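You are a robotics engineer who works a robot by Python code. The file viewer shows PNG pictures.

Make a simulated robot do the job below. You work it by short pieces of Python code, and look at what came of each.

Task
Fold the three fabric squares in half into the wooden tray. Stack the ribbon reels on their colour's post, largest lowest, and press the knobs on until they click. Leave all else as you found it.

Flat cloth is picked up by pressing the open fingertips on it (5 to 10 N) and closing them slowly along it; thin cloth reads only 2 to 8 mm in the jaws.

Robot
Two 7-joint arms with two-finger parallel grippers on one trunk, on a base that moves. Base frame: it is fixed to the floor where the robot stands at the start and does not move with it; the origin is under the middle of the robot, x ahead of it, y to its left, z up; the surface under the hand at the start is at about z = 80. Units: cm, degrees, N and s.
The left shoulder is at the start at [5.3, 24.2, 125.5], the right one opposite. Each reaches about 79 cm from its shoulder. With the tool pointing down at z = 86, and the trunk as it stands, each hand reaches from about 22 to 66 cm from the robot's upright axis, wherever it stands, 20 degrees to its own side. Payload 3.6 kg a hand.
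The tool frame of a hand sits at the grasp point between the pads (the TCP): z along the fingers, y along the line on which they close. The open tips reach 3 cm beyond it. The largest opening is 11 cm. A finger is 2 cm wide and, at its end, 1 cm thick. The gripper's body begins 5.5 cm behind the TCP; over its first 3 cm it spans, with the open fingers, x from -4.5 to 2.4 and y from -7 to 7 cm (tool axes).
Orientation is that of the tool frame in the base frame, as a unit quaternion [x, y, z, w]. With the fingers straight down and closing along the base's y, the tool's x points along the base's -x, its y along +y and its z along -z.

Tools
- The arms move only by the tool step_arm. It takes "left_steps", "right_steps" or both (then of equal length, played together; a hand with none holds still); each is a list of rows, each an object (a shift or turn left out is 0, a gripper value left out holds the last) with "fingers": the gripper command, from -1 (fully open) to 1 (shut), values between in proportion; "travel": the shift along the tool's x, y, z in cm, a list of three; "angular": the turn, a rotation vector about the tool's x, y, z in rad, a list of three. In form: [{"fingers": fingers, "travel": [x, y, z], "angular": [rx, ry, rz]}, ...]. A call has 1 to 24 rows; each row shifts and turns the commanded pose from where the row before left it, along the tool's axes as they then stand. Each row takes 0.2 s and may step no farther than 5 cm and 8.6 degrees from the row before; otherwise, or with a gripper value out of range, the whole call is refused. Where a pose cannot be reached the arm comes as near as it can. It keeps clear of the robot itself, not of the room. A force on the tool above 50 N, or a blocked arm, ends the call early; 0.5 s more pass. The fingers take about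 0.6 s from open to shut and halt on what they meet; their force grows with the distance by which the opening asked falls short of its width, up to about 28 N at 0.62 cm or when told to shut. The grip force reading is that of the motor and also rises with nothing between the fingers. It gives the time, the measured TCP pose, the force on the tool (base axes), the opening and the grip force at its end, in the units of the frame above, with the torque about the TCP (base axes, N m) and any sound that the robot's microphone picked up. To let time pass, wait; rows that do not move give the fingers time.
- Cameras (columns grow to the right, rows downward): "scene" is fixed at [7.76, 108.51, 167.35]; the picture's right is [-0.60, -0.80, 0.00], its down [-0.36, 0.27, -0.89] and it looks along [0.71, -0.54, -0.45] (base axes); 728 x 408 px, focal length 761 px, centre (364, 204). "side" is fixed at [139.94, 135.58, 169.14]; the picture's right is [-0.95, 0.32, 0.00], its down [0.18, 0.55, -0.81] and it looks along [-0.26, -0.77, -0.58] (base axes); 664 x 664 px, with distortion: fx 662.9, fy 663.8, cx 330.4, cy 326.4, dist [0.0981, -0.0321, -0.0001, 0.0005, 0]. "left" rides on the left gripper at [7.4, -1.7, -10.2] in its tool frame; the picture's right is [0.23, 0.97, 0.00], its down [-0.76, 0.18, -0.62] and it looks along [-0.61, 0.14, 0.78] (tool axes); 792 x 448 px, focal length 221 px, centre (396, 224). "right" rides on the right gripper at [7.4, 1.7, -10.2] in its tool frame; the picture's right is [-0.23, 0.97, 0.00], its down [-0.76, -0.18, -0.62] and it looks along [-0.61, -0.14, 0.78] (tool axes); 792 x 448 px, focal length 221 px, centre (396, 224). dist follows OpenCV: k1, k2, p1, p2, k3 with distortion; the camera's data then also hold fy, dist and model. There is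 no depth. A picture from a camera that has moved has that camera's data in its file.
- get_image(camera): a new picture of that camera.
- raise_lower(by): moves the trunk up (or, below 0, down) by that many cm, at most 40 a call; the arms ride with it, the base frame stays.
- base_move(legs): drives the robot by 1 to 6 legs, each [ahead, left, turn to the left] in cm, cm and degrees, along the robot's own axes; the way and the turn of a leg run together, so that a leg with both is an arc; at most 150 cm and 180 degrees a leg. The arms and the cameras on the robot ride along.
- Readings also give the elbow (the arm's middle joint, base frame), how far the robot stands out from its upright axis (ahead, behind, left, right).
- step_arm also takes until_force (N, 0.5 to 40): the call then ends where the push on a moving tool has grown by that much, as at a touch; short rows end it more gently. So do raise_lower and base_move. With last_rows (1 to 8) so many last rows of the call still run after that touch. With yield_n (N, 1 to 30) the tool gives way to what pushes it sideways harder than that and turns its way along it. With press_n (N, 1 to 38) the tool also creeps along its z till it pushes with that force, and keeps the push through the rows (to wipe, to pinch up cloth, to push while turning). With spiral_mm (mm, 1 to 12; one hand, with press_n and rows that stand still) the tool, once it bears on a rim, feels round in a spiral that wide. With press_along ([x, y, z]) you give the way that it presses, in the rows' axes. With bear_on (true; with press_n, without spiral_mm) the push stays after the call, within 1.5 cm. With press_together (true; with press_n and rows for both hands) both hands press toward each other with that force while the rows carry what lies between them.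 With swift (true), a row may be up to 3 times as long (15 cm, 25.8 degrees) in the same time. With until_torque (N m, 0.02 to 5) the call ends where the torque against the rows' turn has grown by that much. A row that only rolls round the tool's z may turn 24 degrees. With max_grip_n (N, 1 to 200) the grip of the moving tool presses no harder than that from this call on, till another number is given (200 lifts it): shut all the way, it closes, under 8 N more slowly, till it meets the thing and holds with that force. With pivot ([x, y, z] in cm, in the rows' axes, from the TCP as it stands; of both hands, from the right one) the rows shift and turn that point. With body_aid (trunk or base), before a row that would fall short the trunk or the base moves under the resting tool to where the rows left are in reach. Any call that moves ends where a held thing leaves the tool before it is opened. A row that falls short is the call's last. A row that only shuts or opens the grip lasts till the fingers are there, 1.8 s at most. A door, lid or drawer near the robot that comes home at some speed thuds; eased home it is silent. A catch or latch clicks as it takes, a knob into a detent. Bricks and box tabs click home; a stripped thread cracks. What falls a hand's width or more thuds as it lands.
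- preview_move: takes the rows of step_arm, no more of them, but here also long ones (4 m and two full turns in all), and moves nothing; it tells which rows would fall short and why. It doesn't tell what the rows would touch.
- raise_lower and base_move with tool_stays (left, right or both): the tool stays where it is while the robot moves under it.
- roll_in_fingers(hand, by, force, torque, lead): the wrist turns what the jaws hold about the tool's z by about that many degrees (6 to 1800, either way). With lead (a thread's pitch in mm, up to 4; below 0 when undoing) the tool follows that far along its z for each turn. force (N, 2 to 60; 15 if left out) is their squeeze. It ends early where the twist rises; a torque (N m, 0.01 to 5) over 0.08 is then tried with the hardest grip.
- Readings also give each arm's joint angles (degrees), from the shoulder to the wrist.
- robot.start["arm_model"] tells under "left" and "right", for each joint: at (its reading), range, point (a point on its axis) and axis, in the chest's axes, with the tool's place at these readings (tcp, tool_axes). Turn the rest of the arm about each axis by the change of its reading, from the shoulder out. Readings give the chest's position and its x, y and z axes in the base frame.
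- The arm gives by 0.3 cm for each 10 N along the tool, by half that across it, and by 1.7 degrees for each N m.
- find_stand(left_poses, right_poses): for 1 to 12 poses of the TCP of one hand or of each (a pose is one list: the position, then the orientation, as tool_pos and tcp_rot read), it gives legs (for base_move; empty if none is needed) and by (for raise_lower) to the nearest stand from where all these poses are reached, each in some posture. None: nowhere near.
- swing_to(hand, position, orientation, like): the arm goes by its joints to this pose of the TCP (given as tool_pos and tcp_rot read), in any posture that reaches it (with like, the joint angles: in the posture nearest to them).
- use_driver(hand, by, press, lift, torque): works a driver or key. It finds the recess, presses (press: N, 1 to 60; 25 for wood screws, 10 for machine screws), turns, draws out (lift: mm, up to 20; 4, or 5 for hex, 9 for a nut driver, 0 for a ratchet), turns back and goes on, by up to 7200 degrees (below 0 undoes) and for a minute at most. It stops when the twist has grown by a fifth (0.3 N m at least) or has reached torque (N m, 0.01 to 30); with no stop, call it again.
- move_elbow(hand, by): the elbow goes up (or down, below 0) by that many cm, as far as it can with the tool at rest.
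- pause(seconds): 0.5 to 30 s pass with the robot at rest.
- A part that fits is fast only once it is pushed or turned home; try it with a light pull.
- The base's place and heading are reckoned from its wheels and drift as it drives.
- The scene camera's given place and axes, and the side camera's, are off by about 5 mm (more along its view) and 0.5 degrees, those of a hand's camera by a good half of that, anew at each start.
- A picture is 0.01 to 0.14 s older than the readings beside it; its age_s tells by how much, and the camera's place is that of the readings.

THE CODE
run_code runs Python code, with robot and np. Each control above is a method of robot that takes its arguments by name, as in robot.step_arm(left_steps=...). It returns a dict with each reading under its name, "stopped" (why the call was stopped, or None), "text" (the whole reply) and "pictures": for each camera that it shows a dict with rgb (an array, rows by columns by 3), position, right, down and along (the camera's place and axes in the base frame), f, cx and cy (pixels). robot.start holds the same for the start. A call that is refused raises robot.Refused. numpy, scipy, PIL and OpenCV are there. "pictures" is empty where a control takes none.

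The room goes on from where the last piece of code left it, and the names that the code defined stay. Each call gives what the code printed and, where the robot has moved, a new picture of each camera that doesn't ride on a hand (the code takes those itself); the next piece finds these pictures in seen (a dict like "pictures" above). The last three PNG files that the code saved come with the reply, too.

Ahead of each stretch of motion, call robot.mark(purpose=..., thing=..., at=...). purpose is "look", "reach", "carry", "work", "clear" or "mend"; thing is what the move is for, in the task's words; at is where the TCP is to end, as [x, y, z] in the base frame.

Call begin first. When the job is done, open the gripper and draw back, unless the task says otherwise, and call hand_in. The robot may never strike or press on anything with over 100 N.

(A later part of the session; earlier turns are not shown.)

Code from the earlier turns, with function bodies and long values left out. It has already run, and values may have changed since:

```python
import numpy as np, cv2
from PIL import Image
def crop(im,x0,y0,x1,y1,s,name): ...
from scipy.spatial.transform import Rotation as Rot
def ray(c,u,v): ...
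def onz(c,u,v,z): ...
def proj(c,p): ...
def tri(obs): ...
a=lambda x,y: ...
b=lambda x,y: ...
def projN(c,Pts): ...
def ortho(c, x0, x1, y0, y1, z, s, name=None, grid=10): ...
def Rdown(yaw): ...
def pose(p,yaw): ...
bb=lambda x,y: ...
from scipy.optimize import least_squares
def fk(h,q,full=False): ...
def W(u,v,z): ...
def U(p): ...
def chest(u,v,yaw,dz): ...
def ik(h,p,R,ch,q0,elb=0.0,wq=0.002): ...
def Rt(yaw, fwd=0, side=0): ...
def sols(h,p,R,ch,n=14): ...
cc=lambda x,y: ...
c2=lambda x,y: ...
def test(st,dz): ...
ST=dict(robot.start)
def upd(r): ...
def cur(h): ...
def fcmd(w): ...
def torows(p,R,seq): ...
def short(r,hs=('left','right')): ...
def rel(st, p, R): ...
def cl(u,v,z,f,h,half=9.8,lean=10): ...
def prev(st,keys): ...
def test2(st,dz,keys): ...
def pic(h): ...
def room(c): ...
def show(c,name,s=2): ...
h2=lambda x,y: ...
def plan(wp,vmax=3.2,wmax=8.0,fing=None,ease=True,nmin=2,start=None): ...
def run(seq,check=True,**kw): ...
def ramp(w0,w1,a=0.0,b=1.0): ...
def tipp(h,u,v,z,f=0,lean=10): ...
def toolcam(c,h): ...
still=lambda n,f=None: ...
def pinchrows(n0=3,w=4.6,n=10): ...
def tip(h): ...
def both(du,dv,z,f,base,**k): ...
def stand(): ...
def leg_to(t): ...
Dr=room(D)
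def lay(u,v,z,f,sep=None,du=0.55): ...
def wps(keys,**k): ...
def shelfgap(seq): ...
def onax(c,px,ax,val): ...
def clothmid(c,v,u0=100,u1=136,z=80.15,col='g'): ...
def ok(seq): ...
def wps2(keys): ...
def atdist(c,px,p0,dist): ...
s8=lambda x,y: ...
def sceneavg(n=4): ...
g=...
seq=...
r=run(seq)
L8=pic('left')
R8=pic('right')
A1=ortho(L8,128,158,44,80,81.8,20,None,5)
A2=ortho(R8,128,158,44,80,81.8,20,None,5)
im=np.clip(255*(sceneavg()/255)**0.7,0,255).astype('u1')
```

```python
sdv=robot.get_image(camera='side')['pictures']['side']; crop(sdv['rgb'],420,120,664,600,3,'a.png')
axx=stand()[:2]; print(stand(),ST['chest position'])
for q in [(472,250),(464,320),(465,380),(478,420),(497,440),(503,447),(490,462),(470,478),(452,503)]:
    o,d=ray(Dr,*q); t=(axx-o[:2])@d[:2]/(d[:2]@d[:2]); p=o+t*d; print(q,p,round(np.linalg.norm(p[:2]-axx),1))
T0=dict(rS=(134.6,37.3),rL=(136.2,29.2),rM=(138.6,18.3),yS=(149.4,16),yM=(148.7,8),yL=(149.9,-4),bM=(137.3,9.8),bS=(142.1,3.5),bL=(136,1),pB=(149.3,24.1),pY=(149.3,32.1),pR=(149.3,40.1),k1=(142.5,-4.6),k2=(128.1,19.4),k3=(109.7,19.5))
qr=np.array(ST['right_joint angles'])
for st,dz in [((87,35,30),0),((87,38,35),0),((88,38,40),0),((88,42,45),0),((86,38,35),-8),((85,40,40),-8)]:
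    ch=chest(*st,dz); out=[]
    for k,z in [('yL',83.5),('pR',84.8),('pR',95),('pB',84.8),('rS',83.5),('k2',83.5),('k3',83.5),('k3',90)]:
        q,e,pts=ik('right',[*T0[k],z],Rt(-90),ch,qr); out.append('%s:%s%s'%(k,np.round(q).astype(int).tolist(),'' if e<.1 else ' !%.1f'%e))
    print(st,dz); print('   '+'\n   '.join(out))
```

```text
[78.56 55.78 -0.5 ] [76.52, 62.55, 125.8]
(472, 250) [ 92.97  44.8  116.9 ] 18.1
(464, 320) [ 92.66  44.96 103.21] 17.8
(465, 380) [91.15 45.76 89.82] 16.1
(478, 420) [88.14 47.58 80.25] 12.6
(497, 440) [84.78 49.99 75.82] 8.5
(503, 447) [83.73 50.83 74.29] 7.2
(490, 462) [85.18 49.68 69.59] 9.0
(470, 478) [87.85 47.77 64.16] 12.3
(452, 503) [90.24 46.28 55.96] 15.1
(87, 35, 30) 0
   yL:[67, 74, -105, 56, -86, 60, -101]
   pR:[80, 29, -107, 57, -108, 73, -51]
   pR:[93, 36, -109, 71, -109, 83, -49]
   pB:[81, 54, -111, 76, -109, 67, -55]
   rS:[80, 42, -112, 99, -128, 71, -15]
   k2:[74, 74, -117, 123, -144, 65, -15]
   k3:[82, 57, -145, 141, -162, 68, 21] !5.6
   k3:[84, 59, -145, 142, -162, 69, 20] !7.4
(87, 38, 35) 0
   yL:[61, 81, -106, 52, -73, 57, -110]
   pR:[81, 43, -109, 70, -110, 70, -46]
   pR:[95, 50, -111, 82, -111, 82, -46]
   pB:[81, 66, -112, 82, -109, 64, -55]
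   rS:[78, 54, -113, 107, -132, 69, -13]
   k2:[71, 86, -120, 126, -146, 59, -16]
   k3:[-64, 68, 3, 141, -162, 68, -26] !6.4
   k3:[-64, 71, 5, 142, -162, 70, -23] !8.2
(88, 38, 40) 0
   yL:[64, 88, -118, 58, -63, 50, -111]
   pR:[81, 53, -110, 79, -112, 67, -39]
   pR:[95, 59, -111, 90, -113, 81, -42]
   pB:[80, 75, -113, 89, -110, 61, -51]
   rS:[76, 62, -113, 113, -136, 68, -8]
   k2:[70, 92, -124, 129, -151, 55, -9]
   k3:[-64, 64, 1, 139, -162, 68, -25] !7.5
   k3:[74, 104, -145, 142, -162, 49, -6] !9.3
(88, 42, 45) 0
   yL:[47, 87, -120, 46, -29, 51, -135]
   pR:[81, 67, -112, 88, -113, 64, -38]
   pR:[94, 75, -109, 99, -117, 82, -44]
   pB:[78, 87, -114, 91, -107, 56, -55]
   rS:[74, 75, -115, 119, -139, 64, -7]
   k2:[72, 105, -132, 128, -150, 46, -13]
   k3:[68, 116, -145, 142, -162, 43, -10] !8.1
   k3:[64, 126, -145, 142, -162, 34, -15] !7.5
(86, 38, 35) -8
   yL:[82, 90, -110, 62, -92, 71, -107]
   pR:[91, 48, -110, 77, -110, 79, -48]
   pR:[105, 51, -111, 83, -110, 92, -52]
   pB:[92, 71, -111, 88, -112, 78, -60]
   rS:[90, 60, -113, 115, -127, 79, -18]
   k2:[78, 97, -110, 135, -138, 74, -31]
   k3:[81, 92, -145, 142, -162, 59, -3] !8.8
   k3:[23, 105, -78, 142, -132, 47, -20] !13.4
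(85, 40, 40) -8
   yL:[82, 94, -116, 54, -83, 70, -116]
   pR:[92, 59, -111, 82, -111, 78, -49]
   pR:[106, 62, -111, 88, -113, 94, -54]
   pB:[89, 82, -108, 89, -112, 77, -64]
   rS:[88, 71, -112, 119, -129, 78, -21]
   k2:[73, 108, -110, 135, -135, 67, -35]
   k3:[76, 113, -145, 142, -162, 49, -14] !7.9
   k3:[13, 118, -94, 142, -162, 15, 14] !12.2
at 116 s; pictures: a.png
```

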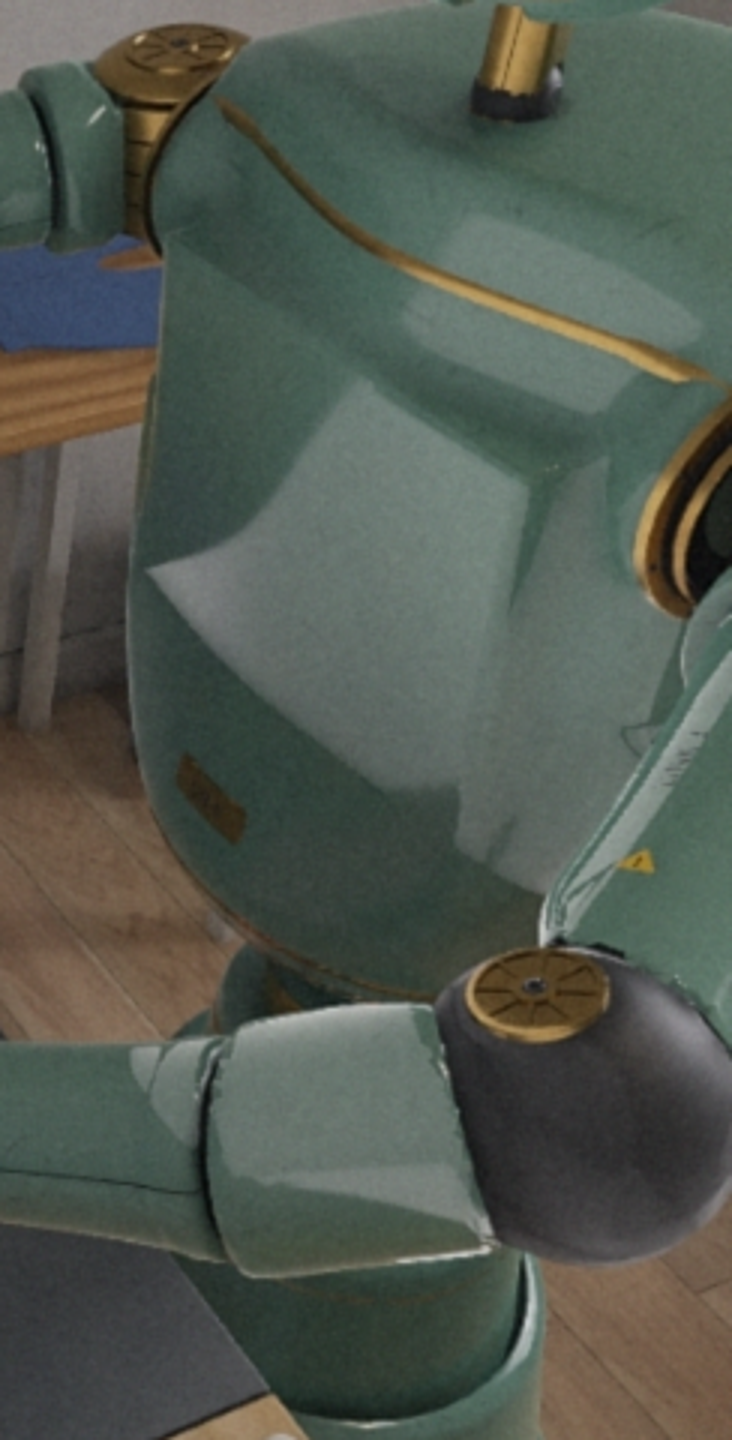

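```python
Cst=(85.8,37,36)
pr_,Rr_=rel(Cst,np.array([136.2,29.2,93.0]),Rt(-90))
s0=stand(); Qs=Rot.from_euler('z',s0[2],degrees=True).as_matrix()
pl_=np.array([s0[0],s0[1],0])+Qs@np.array([34,24,98.0]); print(pr_,pl_)
robot.mark(purpose='reach',thing='large red ribbon reel',at=W(136.2,29.2,83.3).tolist())
seq=plan({'left':[(pl_,Rt(90,0,-4))],'right':[(pr_,Rr_)]},vmax=3.8,fing={'right':ramp(3,7.6)})
r=run(seq); short(r)
print(leg_to(Cst))
r=upd(robot.base_move(legs=[leg_to(Cst)])); short(r); print(stand())
V=[pic('right')]; show(V[0],'a.png')
ortho(V[0],120,160,0,50,82.2,24,'b.png',5);
```

```text
[114.43  19.53  93.  ] [112.77  79.48  98.  ]
t 118.8 stopped: None
  left uvz [112.74  79.51  98.01] z [ 0.   -0.07 -1.  ] F [0.7, 0.1, -0.5] w 3.01 g 0.1 q [106, 62, -121, 132, -122, 79, -41] el [101. 105. 127.]
  right uvz [114.42  19.51  93.  ] z [ 0. -0. -1.] F [-0.3, 0.2, -0.2] w 7.59 g 0.1 q [96, 73, -118, 119, -126, 78, -27] el [ 95.   2. 124.]
  > left joints allow a turn about the tool's z of: [140.0, -250.0]
  > right joints allow a turn about the tool's z of: [200.0, -150.0]
[1.1908726724543095, -20.43944295094587, 36.5]
t 121.2 stopped: None
  left uvz [99.49 76.53 98.04] z [ 0.04 -0.06 -1.  ] F [0.6, 0.0, 0.3] w 3.01 g 0.0 q [106, 62, -121, 132, -122, 79, -41] el [ 75.  91. 127.]
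  right uvz [135.71  28.72  92.97] z [ 0. -0. -1.] F [-0.2, -0.1, -0.1] w 7.59 g 0.0 q [96, 73, -118, 119, -126, 78, -27] el [130.   3. 124.]
[85.68 36.96 34.8 ]
at 121 s; pictures: scene, side, a.png, b.png
```

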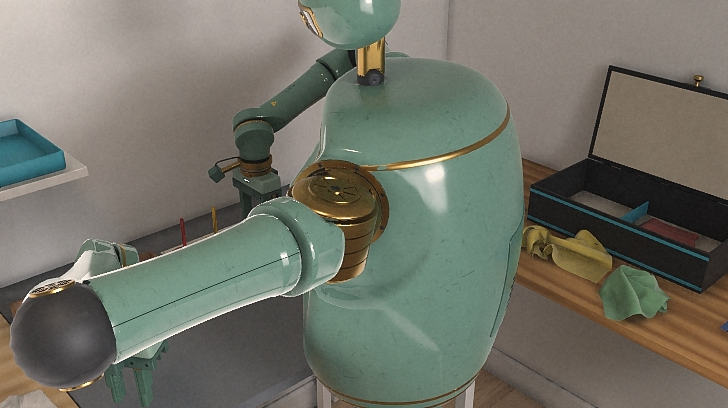

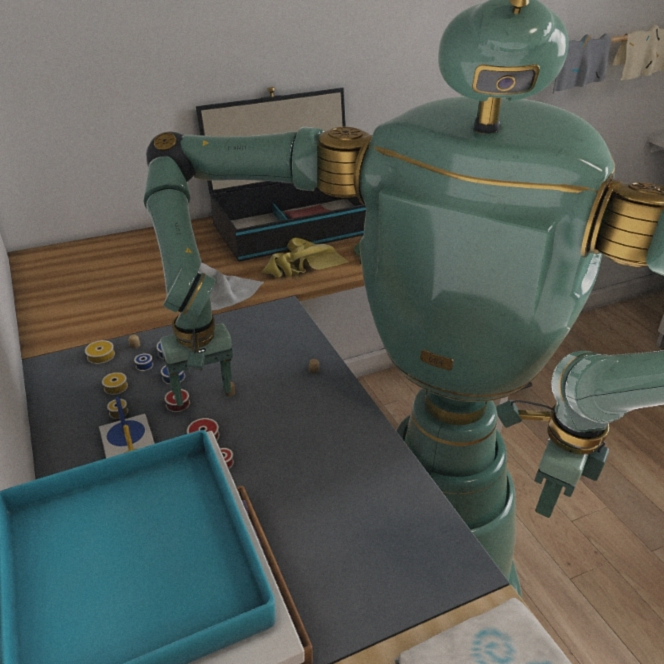

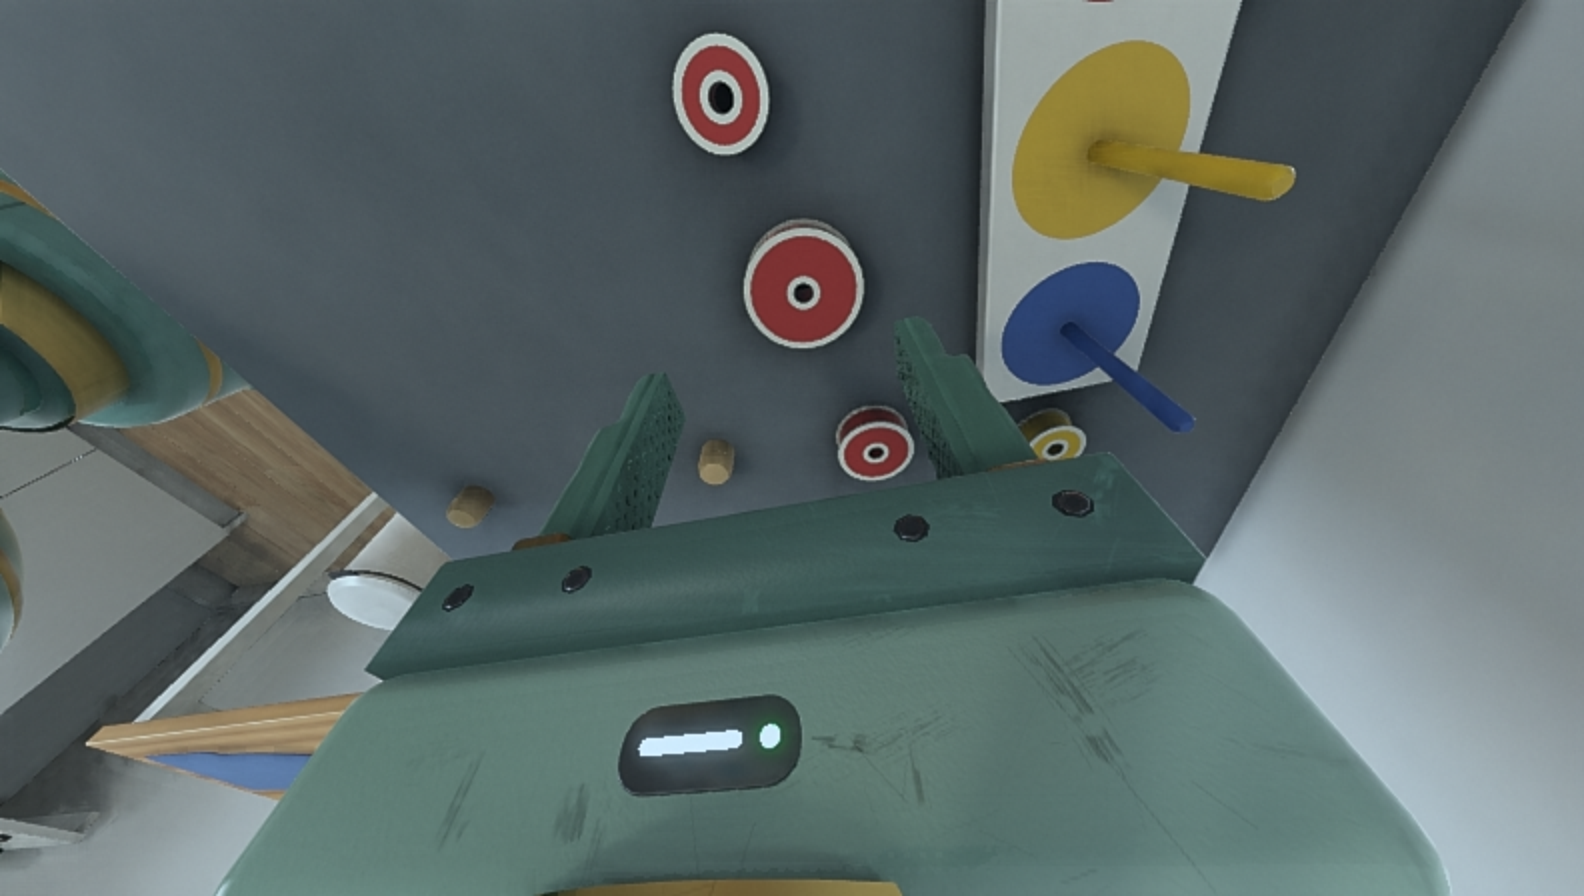

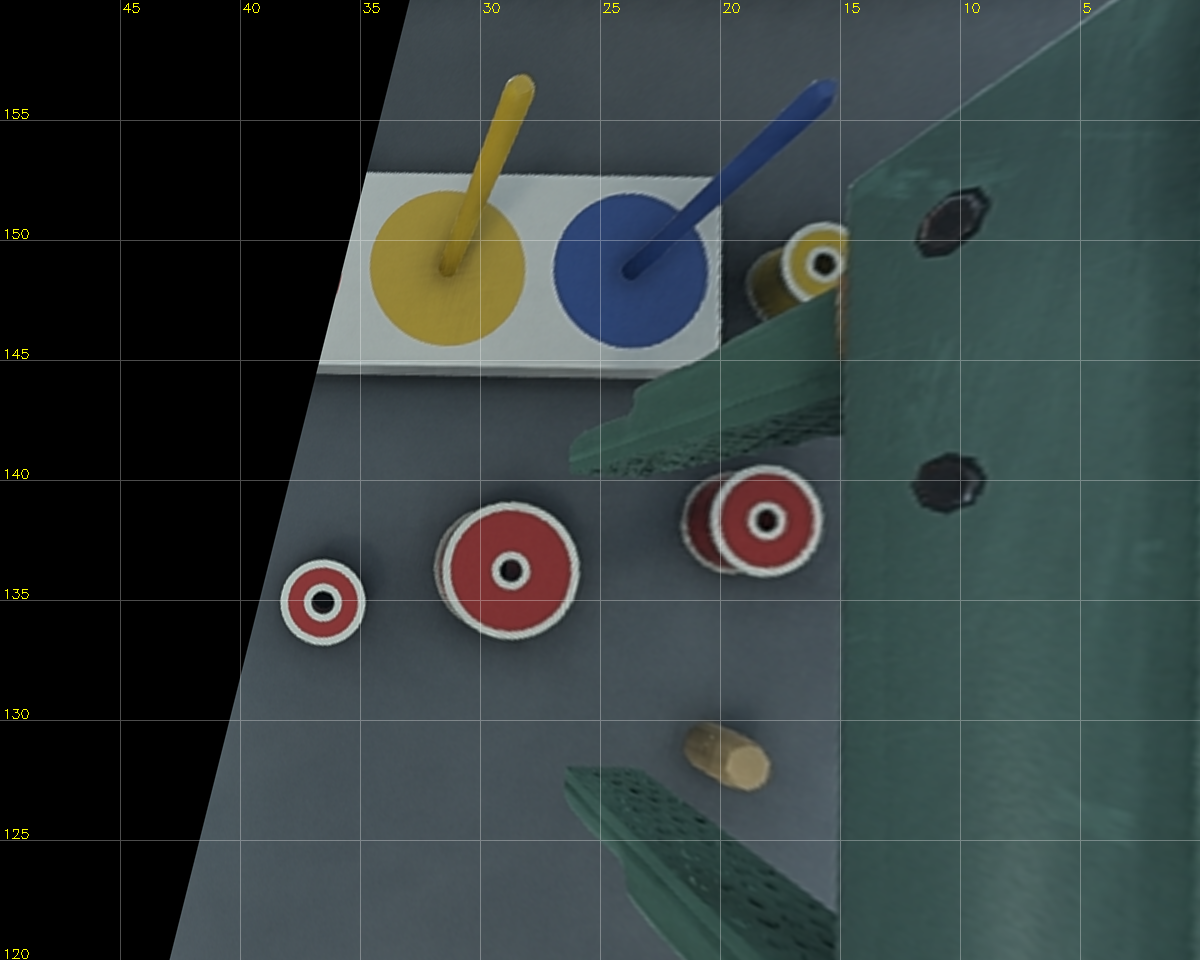

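```python
from scipy.ndimage import map_coordinates, gaussian_filter1d
def picavg(h='right',n=2):
    cs=[pic(h) for i in range(n)]; c=cs[-1]; c['f32']=np.mean([x['rgb'].astype(float) for x in cs],0); c['pose']=cur(h); return c
def edges(c,ctr,z,r,win,sign,n=72,thr=12):
    im=c.get('f32',c['rgb'].astype(float)).min(2)
    rs=np.arange(r-win-.1,r+win+.1,.01); out=[]
    for a_ in np.linspace(0,2*np.pi,n,endpoint=False):
        Pp=np.stack([ctr[0]+rs*np.cos(a_),ctr[1]+rs*np.sin(a_),np.full_like(rs,z)],-1); x,y=projN(c,Pp); x=x-.5;y=y-.5
        if x.min()<1 or y.min()<1 or x.max()>im.shape[1]-2 or y.max()>im.shape[0]-2: continue
        p=map_coordinates(im,[y,x],order=1); g=sign*gaussian_filter1d(p,4,order=1)[10:-10]
        i=int(g.argmax())
        if 0<i<len(g)-1 and g[i]*20>thr: out.append((x[i+10]+.5,y[i+10]+.5))
    return np.array(out)
def plane(c,px,z):
    d=c['along'][None]+((px[:,0]-c['cx'])/c['f'])[:,None]*c['right']+((px[:,1]-c['cy'])/c['f'])[:,None]*c['down']
    return c['position']+d*((z-c['position'][2])/d[:,2])[:,None]
def fitc(Q,c0,r0,fixr=False):
    f=lambda x:np.hypot(Q[:,0]-x[0],Q[:,1]-x[1])-(r0 if fixr else x[2])
    s=least_squares(f,[c0[0],c0[1],r0],loss='cauchy',f_scale=.03); e=f(s.x); good=np.abs(e)<.07
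    return s.x,good,e
def circ(c,ctr,z,r,sign,win=.5):
    x=np.array([ctr[0],ctr[1],r],float)
    for w in (win,.2,.12):
        px=edges(c,x,z,x[2],w,sign)
        if len(px)<12: return None
        x,good,e=fitc(plane(c,px,z),x,x[2])
    return dict(x=x,px=px[good],n=int(good.sum()),rms=float(e[good].std()),c=c)
def fit3(ms,z0):
    def f(x): return np.concatenate([np.hypot(*(plane(m['c'],m['px'],x[2])[:,:2]-x[:2]).T)-x[3] for m in ms])
    s=least_squares(f,[*ms[0]['x'][:2],z0,ms[0]['x'][2]],loss='soft_l1',f_scale=.03); return s.x,float(f(s.x).std())
V=[picavg()]
np.set_printoptions(precision=3)
for nm,ctr,R in [('rL',(136.25,28.7),2.85),('rM',(138.3,18.1),2.3),('rS',(134.9,36.55),1.77)]:
    for r_,sg,w in [(R,-1,.2),(R-.3,1,.2),(.78,-1,.15),(.47,1,.15)]:
        m=circ(V[0],ctr,82.2,r_,sg,w); print(nm,m and (m['x'],m['n'],round(m['rms'],3)))
for nm,ctr in [('pY',(149.2,31.2)),('pB',(149.1,23.3))]:
    m=circ(V[0],ctr,81.4,3.3,1); print(nm,m['x'],m['n'],m['rms'])
crop(V[0]['rgb'],520,50,680,230,7,'a.png')
```

```text
rL (array([136.251,  28.65 ,   2.858]), 71, 0.014)
rL (array([136.246,  28.653,   2.526]), 72, 0.014)
rL (array([136.256,  28.649,   0.792]), 72, 0.013)
rL (array([136.254,  28.642,   0.474]), 72, 0.011)
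rM (array([138.344,  17.971,   2.323]), 71, 0.024)
rM (array([138.345,  17.941,   1.971]), 71, 0.022)
rM (array([138.346,  17.942,   0.775]), 71, 0.023)
rM (array([138.352,  17.951,   0.454]), 72, 0.024)
rS (array([134.918,  36.506,   1.779]), 72, 0.008)
rS (array([134.916,  36.505,   1.455]), 72, 0.007)
rS (array([134.915,  36.507,   0.792]), 72, 0.008)
rS (array([134.914,  36.508,   0.479]), 72, 0.007)
pY [149.288  31.128   3.359] 69 0.00974956255991182
pB [149.192  23.168   3.355] 70 0.023011114267455834
at 121 s; pictures: a.png
```

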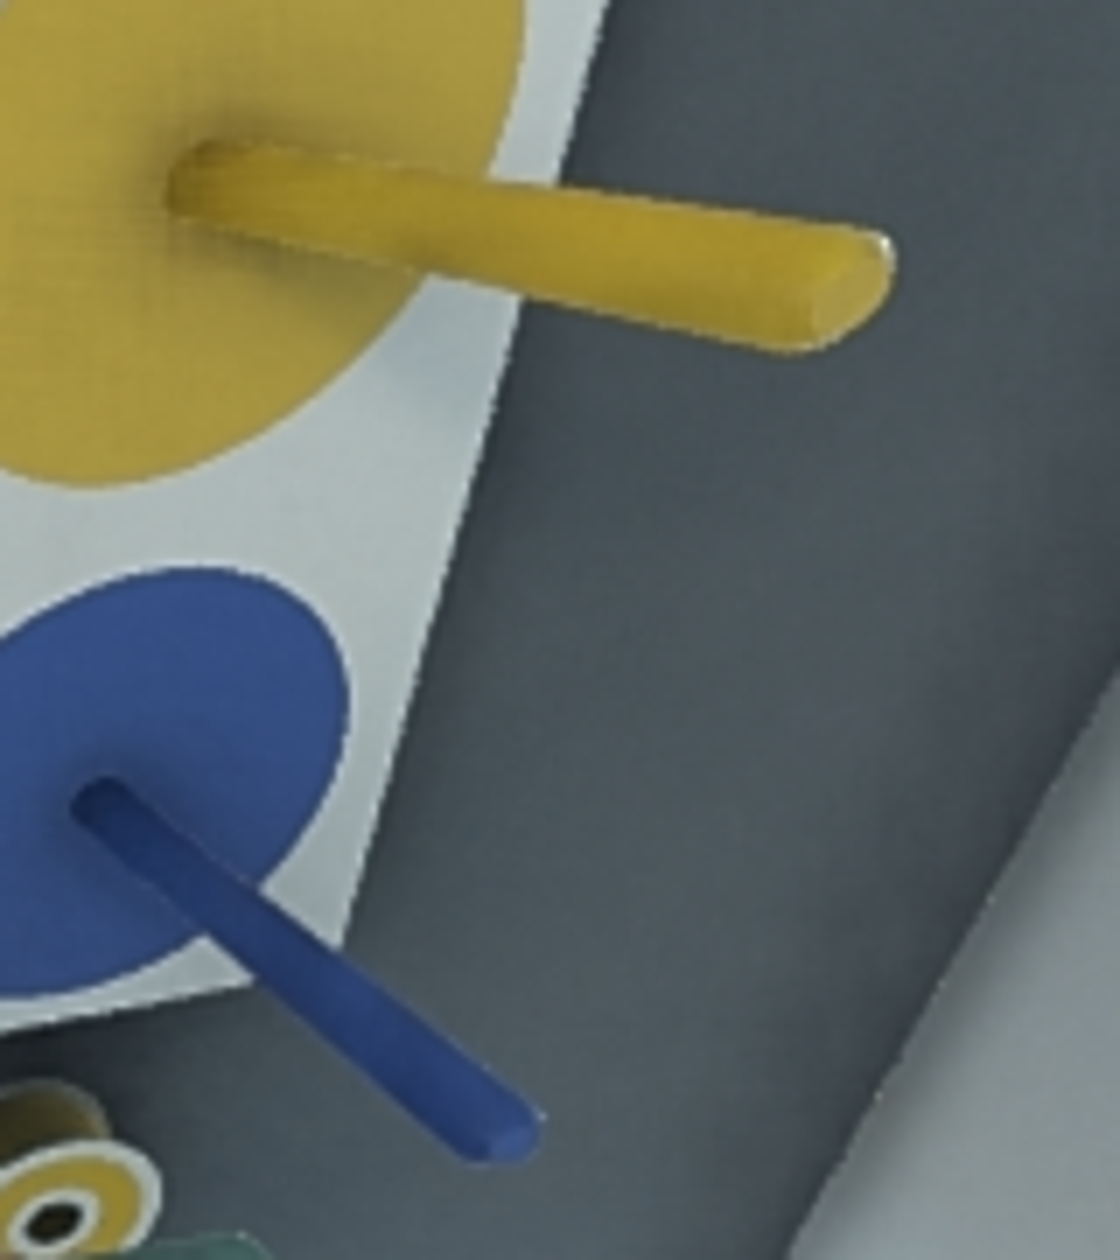

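```python
def go(pts,vmax=3.2,fing=None,wmax=8.0,check=True,**kw):
    seq=plan({'right':pts},vmax=vmax,wmax=wmax,fing=None if fing is None else {'right':fing})
    r=run(seq,check=check,**kw)
    if r is None: raise RuntimeError('not in reach')
    return r
def T(u,v,ztip,yaw=-90): return (np.array([u,v,ztip+3.0]),Rt(yaw))
def sr(r):
    p,R=cur('right'); t=p+3*R[:,2]
    print('t',r['clock'],r['stopped'],'tip',t,'z',R[:,2],'F',r['right_ft_force'],'w',r['right_gripper_width'],'g',r['right_finger_force'],np.round(r['right_joint angles']).astype(int).tolist())
    for l in r['text'].split('\n'):
        if not l.startswith(('clock','left','right','trunk','robot x','stands','chest')): print('  >',l)
r=go([T(136.25,28.65,83.6)],vmax=2.4); sr(r); V.append(picavg())
LAB={'L':2.53,'M':1.98,'S':1.455}; RAD={'L':2.86,'M':2.32,'S':1.78}
ms=[circ(c,(136.25,28.65),82.2,2.53,1,.25) for c in V]; print([m['x'] for m in ms],fit3(ms,82.2))
for nm,ctr in [('pY',(149.29,31.13)),('pB',(149.19,23.17))]:
    ms=[circ(c,ctr,81.4,3.35,1) for c in V]; print(nm,[m and (m['x'],m['n']) for m in ms],fit3([m for m in ms if m],81.4))
show(V[-1],'a.png')
```

```text
t 122.3 None tip [136.217  28.667  83.64 ] z [-0.002 -0.004 -1.   ] F [-0.1, 0.0, 0.1] w 7.59 g 0.1 [86, 67, -119, 111, -127, 68, -24]
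[array([136.246,  28.653,   2.526]), array([136.302,  28.721,   2.509])] (array([136.234,  28.478,  81.705,   2.589]), 0.017227769812175723)
pY [(array([149.288,  31.128,   3.359]), 69), (array([149.316,  31.139,   3.355]), 69)] (array([149.254,  31.154,  81.476,   3.342]), 0.013293483528950949)
pB [(array([149.192,  23.168,   3.354]), 70), (array([149.203,  23.191,   3.349]), 62)] (array([149.212,  23.16 ,  81.377,   3.357]), 0.023085323214242774)
at 122 s; pictures: scene, side, a.png
```

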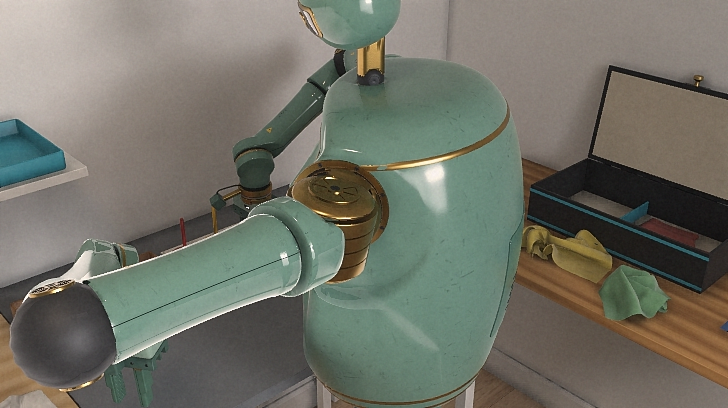

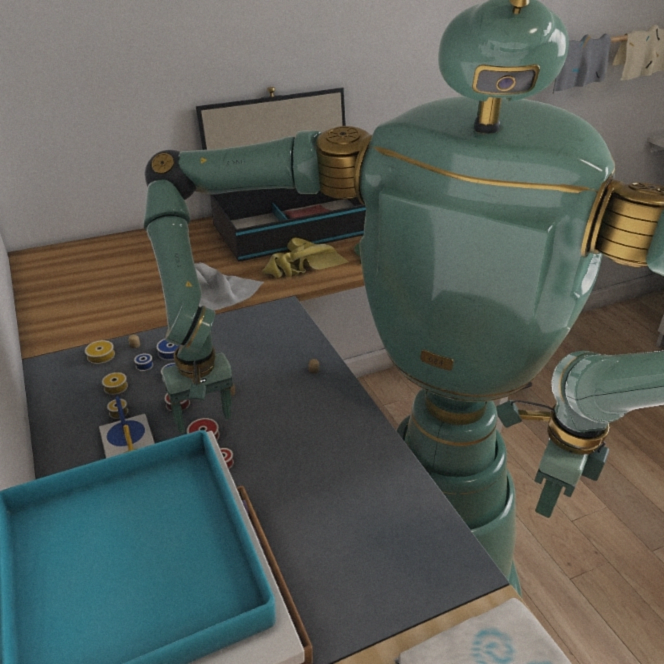

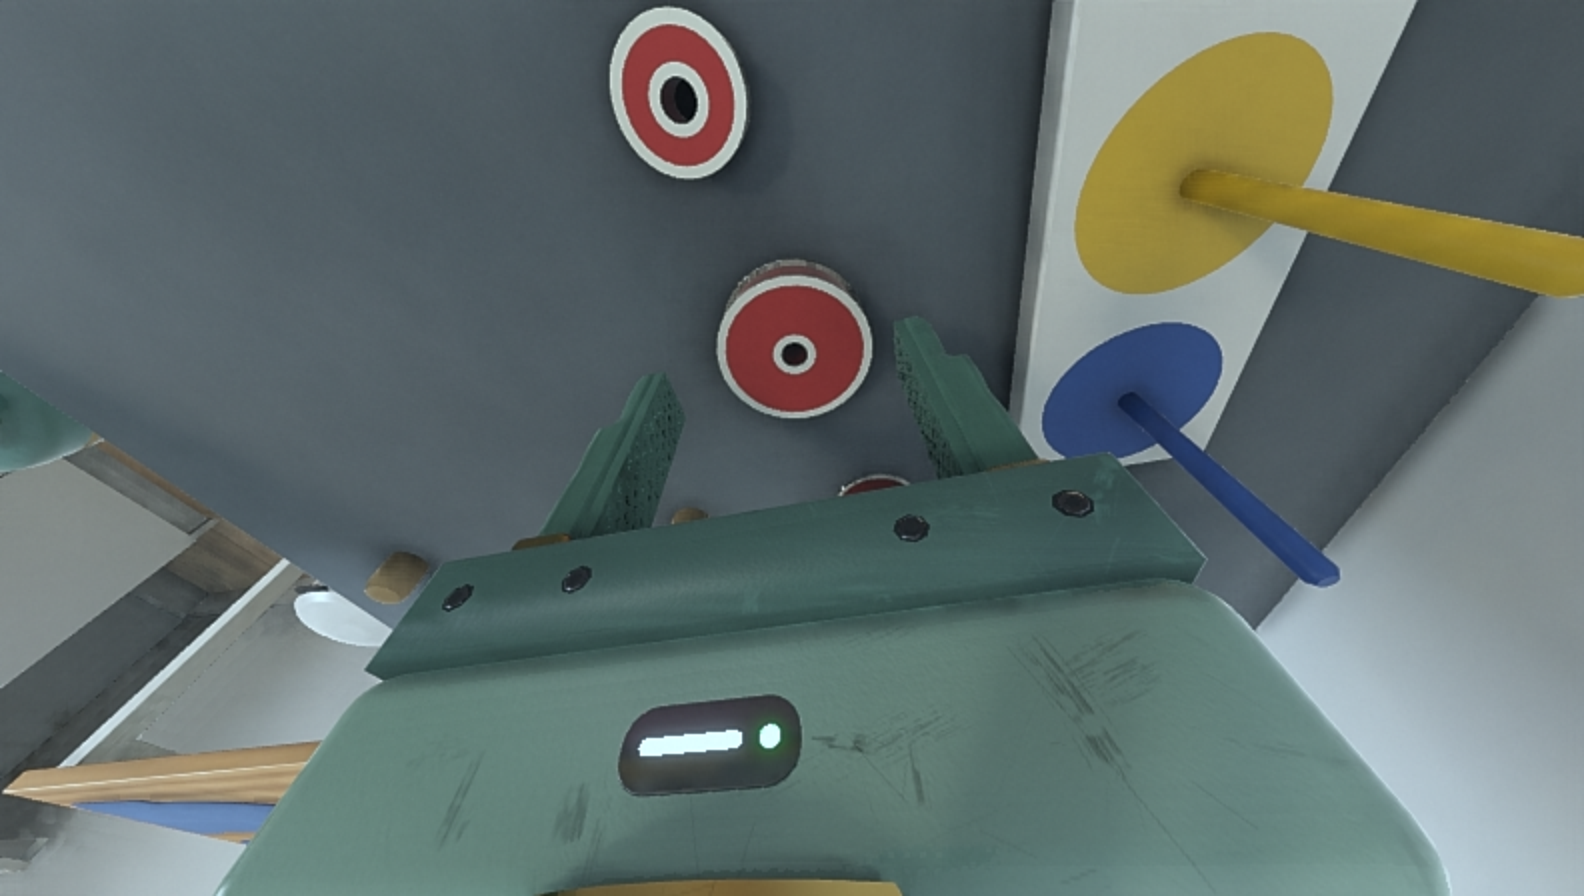

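```python
ZT=81.85
m=circ(V[-1],(136.25,28.6),ZT,2.57,1,.25); print(m['x'])
r=go([T(m['x'][0],m['x'][1],80.3)],vmax=1.8); sr(r); V.append(picavg())
ms=[circ(c,(136.25,28.55),ZT,2.57,1,.25) for c in V]; print([m['x'] for m in ms],fit3(ms,ZT))
r=upd(robot.step_arm(right_steps=still(1,1.0),max_grip_n=12)); sr(r); Gp=picavg()
m=circ(Gp,(136.25,28.55),ZT,2.57,1,.25); print(m['x'],m['n'],m['rms'])
show(Gp,'a.png')
```

```text
[136.264  28.549   2.569]
t 123.3 None tip [136.332  28.544  80.3  ] z [ 0.004  0.001 -1.   ] F [-0.1, 0.1, 0.1] w 7.59 g 0.1 [81, 65, -118, 106, -128, 62, -21]
[array([136.226,  28.531,   2.568]), array([136.264,  28.549,   2.569]), array([136.271,  28.544,   2.565])] (array([136.247,  28.503,  81.771,   2.581]), 0.017720848064328484)
t 124.7 None tip [136.279  28.509  80.31 ] z [ 0.004  0.001 -1.   ] F [-0.2, 0.8, 1.0] w 5.73 g 10.8 [81, 65, -118, 107, -128, 62, -21]
[135.923  28.534   2.566] 72 0.009117212408574327
at 125 s; pictures: scene, side, a.png
```

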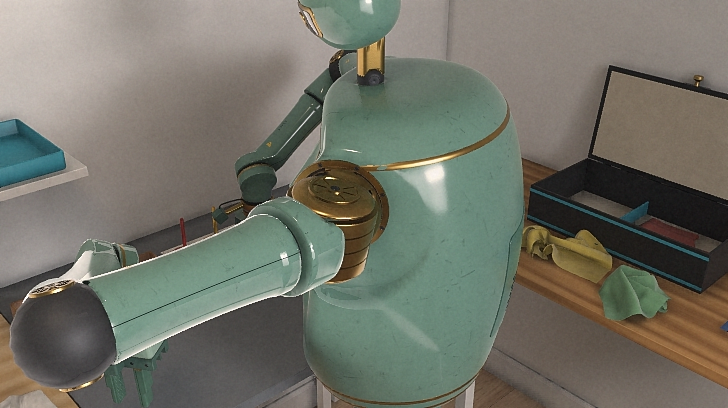

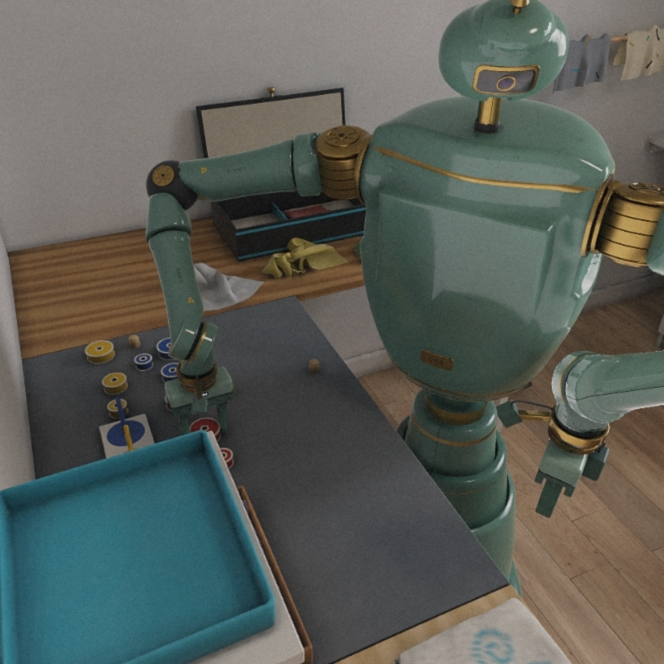

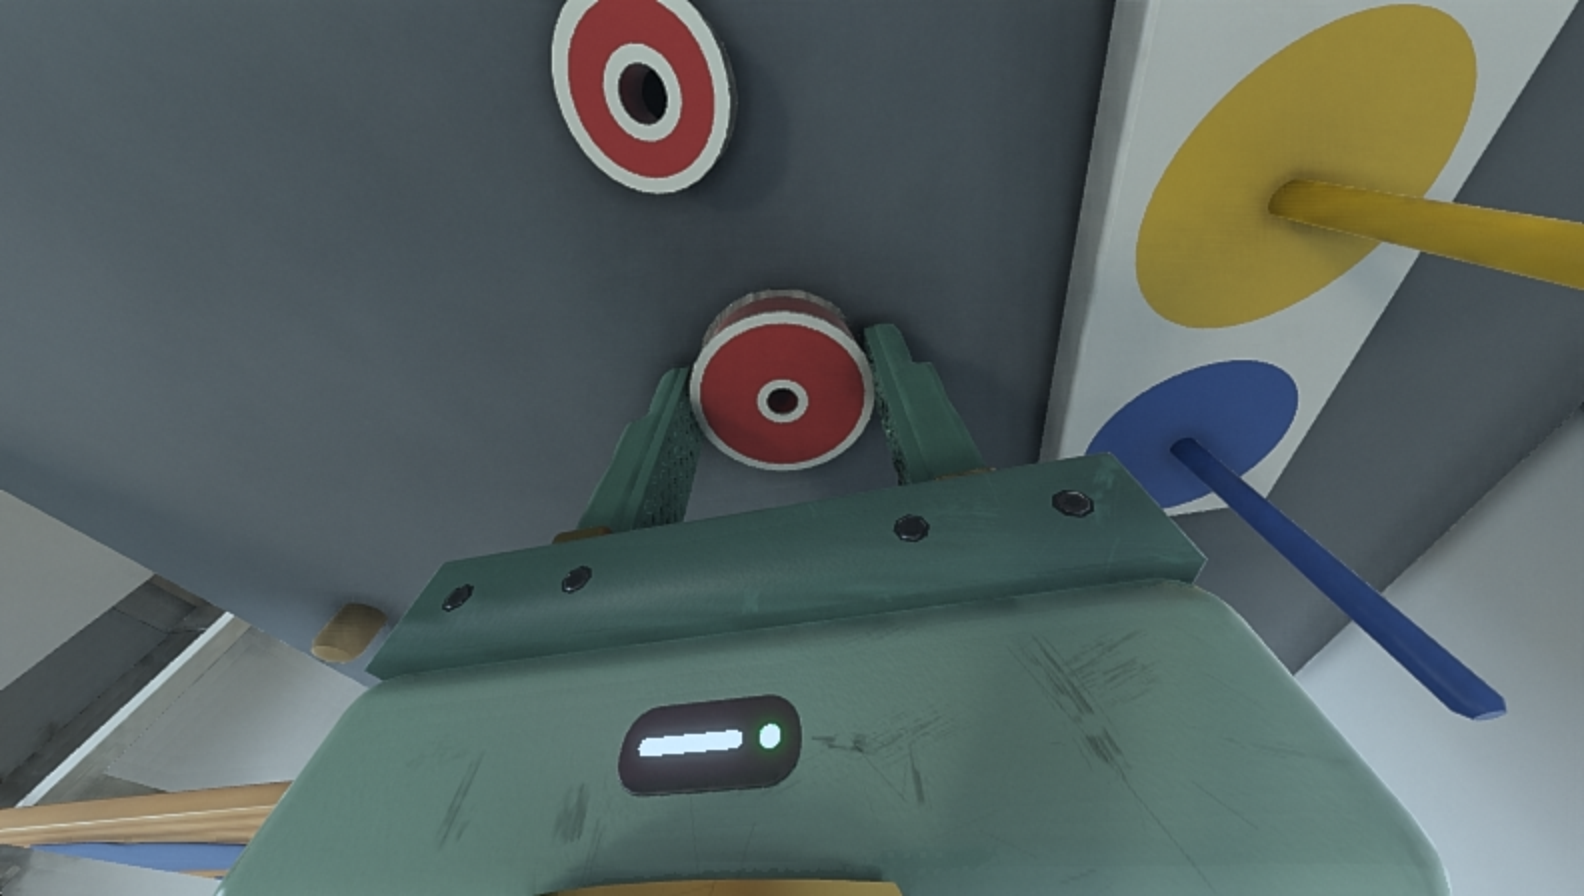

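```python
def inhand(c,lab,dz):
    # hole centre of the held reel, in the tool frame; dz: reel top above the fingertips
    p,R=c['pose']; t=dict(c); t['position']=R.T@(c['position']-p)
    for k in ('right','down','along'): t[k]=R.T@c[k]
    m=circ(t,(0,-0.36),3-dz,lab,1,.25); m2=circ(t,m['x'],3-dz,.8,-1,.15)
    return m,m2
m,m2=inhand(Gp,2.57,1.54); print(m['x'],m2['x'])
robot.mark(purpose='carry',thing='large red ribbon reel',at=W(149.7,39.1,85.2).tolist())
r=go([T(137,30,86.5),T(142,35,91.5),T(149.68,39.08,91.6)],vmax=3.0); sr(r); Hc=picavg()
m,m2=inhand(Hc,2.57,1.54); print(m['x'],m['n'],m2['x'])
for nm,ctr in [('pR',(149.35,39.1)),('pY',(149.29,31.13)),('pB',(149.19,23.17))]:
    m=circ(Hc,ctr,81.4,3.35,1,.4); print(nm,m and (m['x'],m['n'],m['rms']))
crop(Hc['rgb'],280,30,520,260,5,'a.png')
```

```text
[ 0.025 -0.351  2.567] [ 0.026 -0.341  0.8  ]
t 127.1 None tip [149.758  39.164  91.56 ] z [ 0.  0. -1.] F [-0.5, 0.1, -0.1] w 5.73 g 10.6 [94, 47, -111, 76, -108, 81, -50]
[ 0.032 -0.319  2.561] 72 [ 0.033 -0.309  0.797]
pR (array([149.398,  39.184,   3.373]), 48, 0.015753625187366945)
pY (array([149.401,  31.218,   3.039]), 14, 0.03318186442839606)
pB (array([149.218,  23.233,   3.367]), 33, 0.02477288130493988)
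at 127 s; pictures: scene, side, a.png
```

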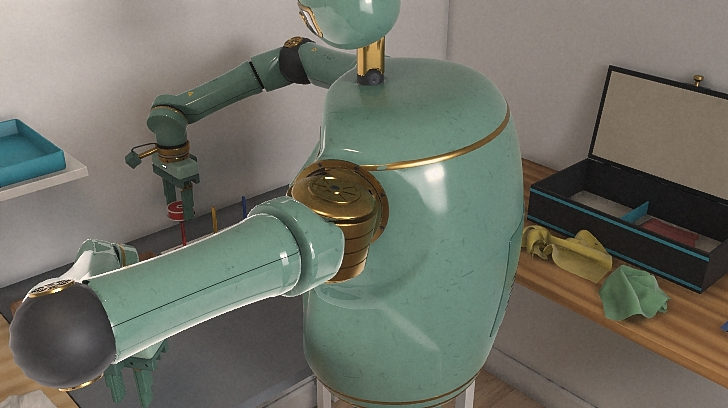

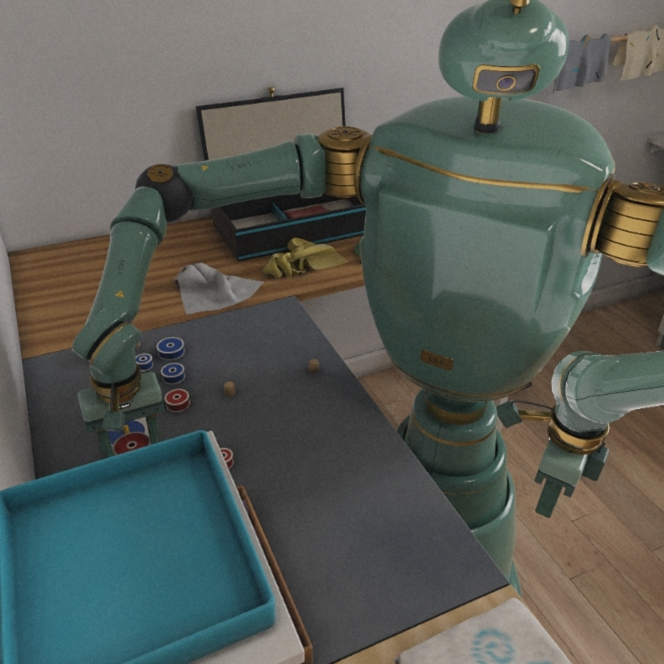

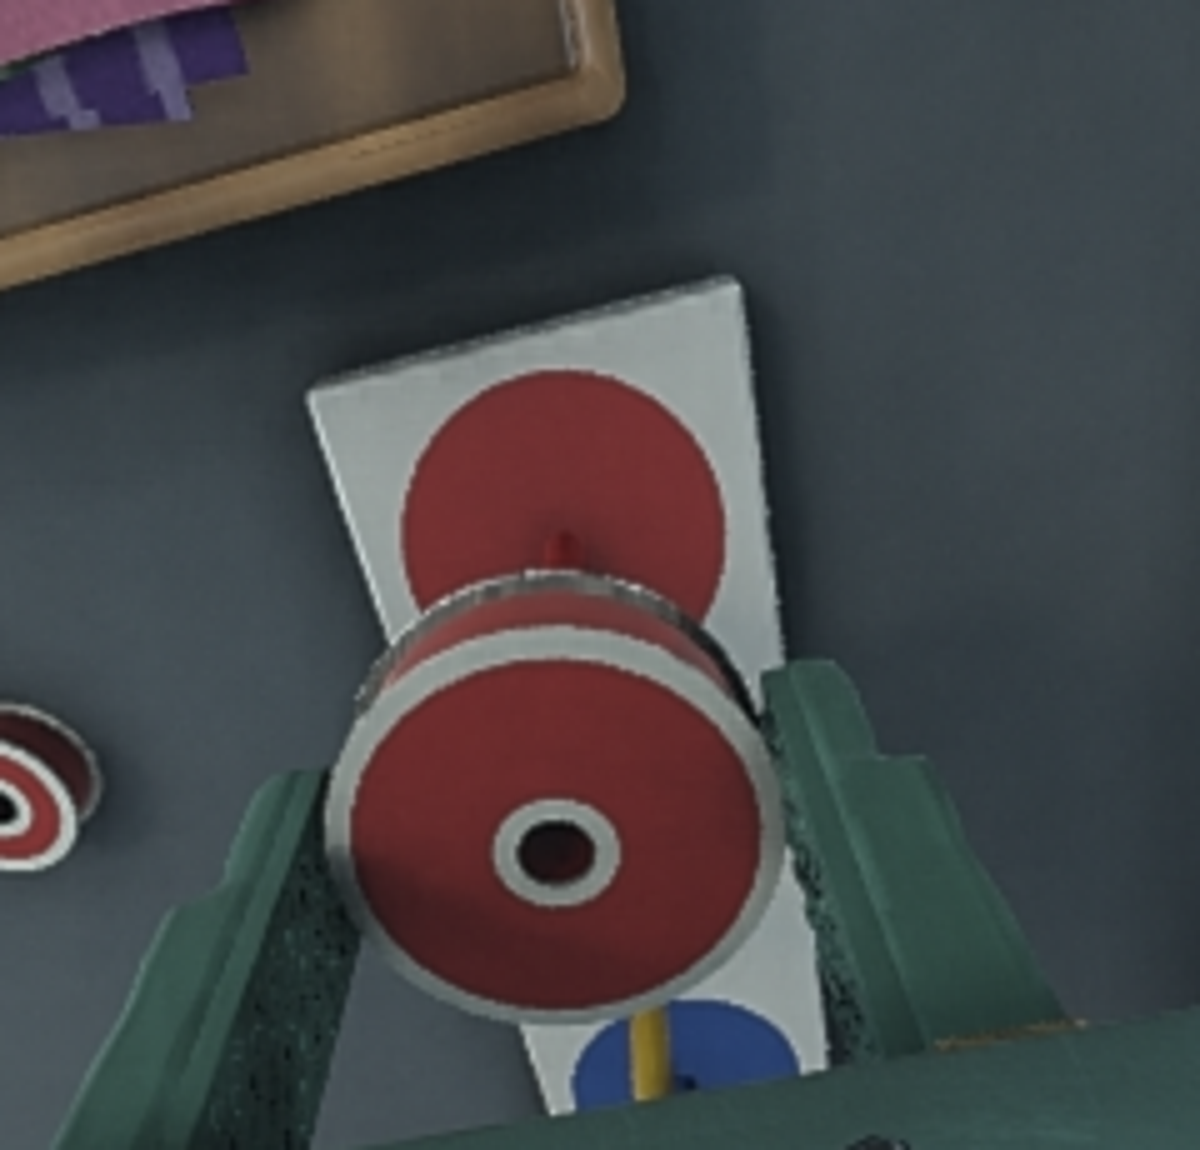

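```python
def down(dxy,ztip,first=None,step=.5,force=4,**kw):
    p,R=cur('right'); t=p+3*R[:,2]; seq=[]; p1=p+np.array([dxy[0],dxy[1],0])
    z=t[2]
    if np.hypot(*dxy)>.03:
        z-=0.25; seq.append((p1+[0,0,z-t[2]],R,None))
    n=int(np.ceil((z-ztip)/step))
    for zz in np.linspace(z,ztip,n+1)[1:]: seq.append((p1+[0,0,zz-t[2]],R,None))
    return upd(robot.step_arm(right_steps=torows(p,R,seq),until_force=force,**kw))
r=down((-0.04,-0.01),82.15); sr(r); c=picavg(n=1); crop(c['rgb'],280,30,520,260,4,'a.png')
```

```text
t 130.4 stopped in row 14 (right hand): the force on the tool changed by as much as was asked; the commanded pose now lies on the row's line, as far along as the tool got tip [149.702  39.108  85.95 ] z [ 0.     0.003 -1.   ] F [0.4, 0.7, 0.0] w 5.73 g 10.5 [86, 44, -110, 70, -108, 74, -49]
  > stopped in row 14 (right hand): the force on the tool changed by as much as was asked; the commanded pose now lies on the row's line, as far along as the tool got
at 130 s; pictures: scene, side, a.png
```

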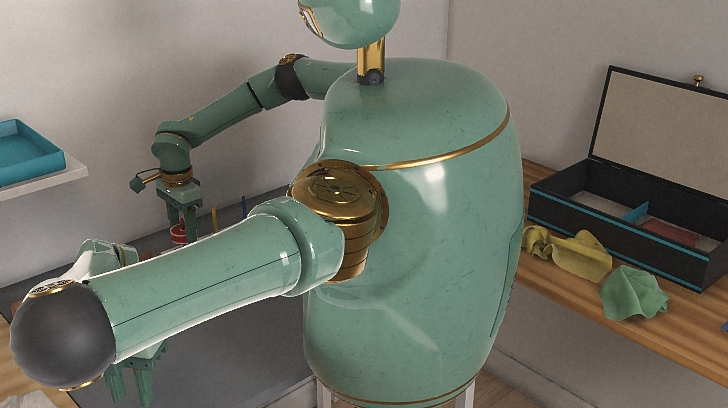

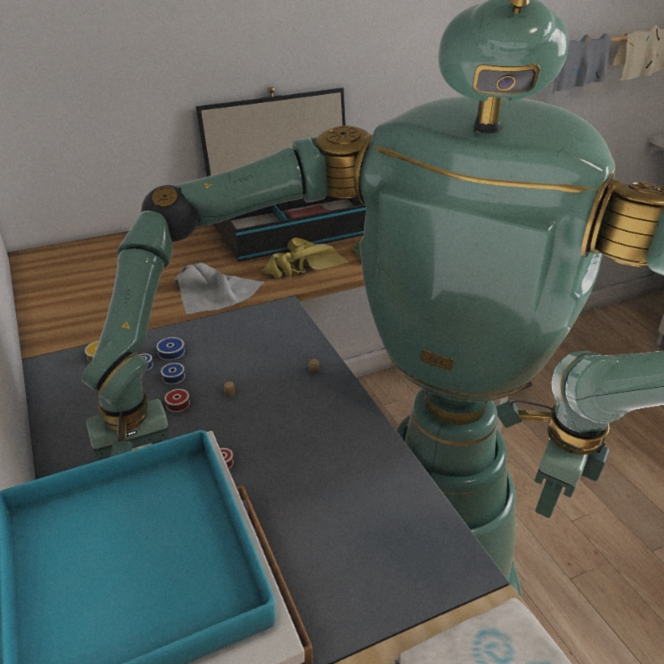

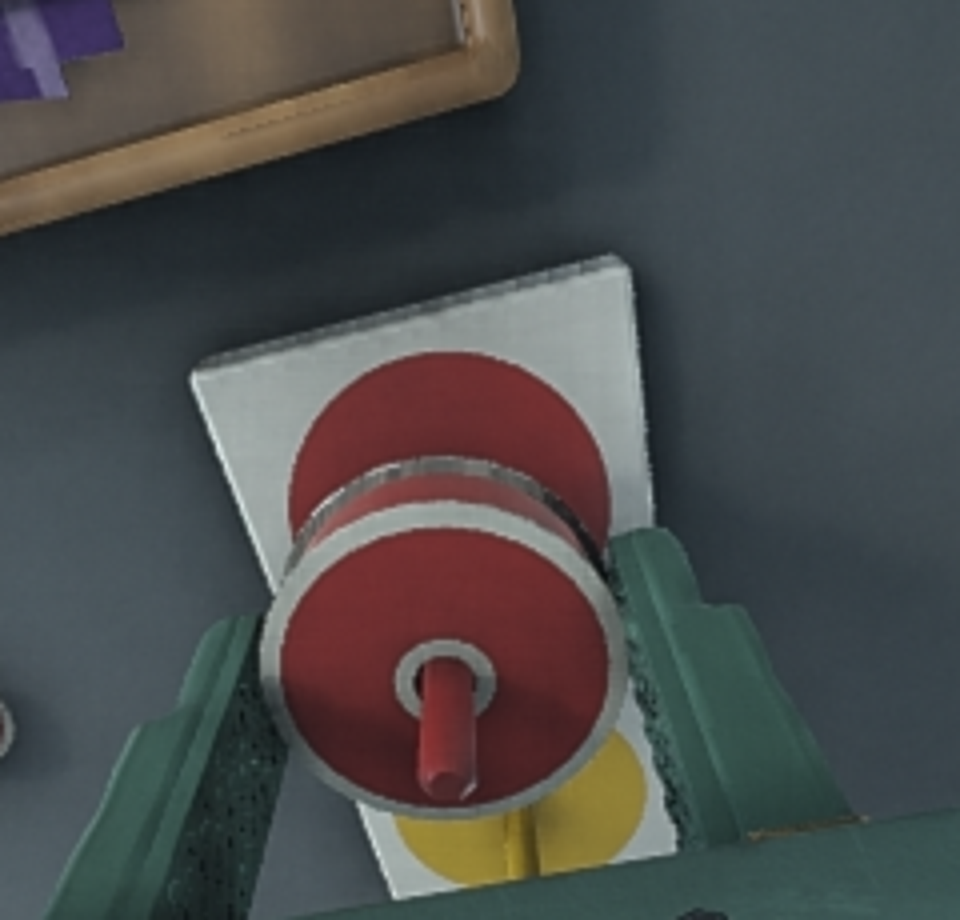

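```python
pt,e=tri([(V[0],520+505/7,50+1135/7),(V[1],1325/2,577/2),(V[2],1488/2,712/2)]); print('blue top',pt,e)
print('yellow top',onax(V[0],(520+850/7,50+285/7),0,149.29))
print('red top',onz(c,280+447/4,30+782/4,pt[2]))
tp=tip('right')
m=circ(c,(149.4,39.15),tp[2]+1.54,2.57,1,.25); print('reel',m['x'])
m=circ(c,(149.4,39.15),81.4,3.36,1,.25); print('disc',m['x'],m['n'])
r=down((0.03,0.10),82.15,force=6); sr(r); c=picavg(n=1); crop(c['rgb'],280,30,520,260,4,'a.png')
```

```text
blue top [149.242  23.263  90.032] [0.02869264756083078, 0.01153855914903135, 0.03711501586747803]
yellow top [149.29   31.216  90.171]
red top [149.428  39.132  90.032]
reel [149.342  39.088   2.569]
disc [149.363  39.16    3.372] 41
t 132.6 None tip [149.676  39.252  82.2  ] z [ 0.  0. -1.] F [-0.1, 0.0, 0.0] w 5.73 g 10.1 [81, 41, -109, 64, -107, 70, -50]
at 133 s; pictures: scene, side, a.png
```

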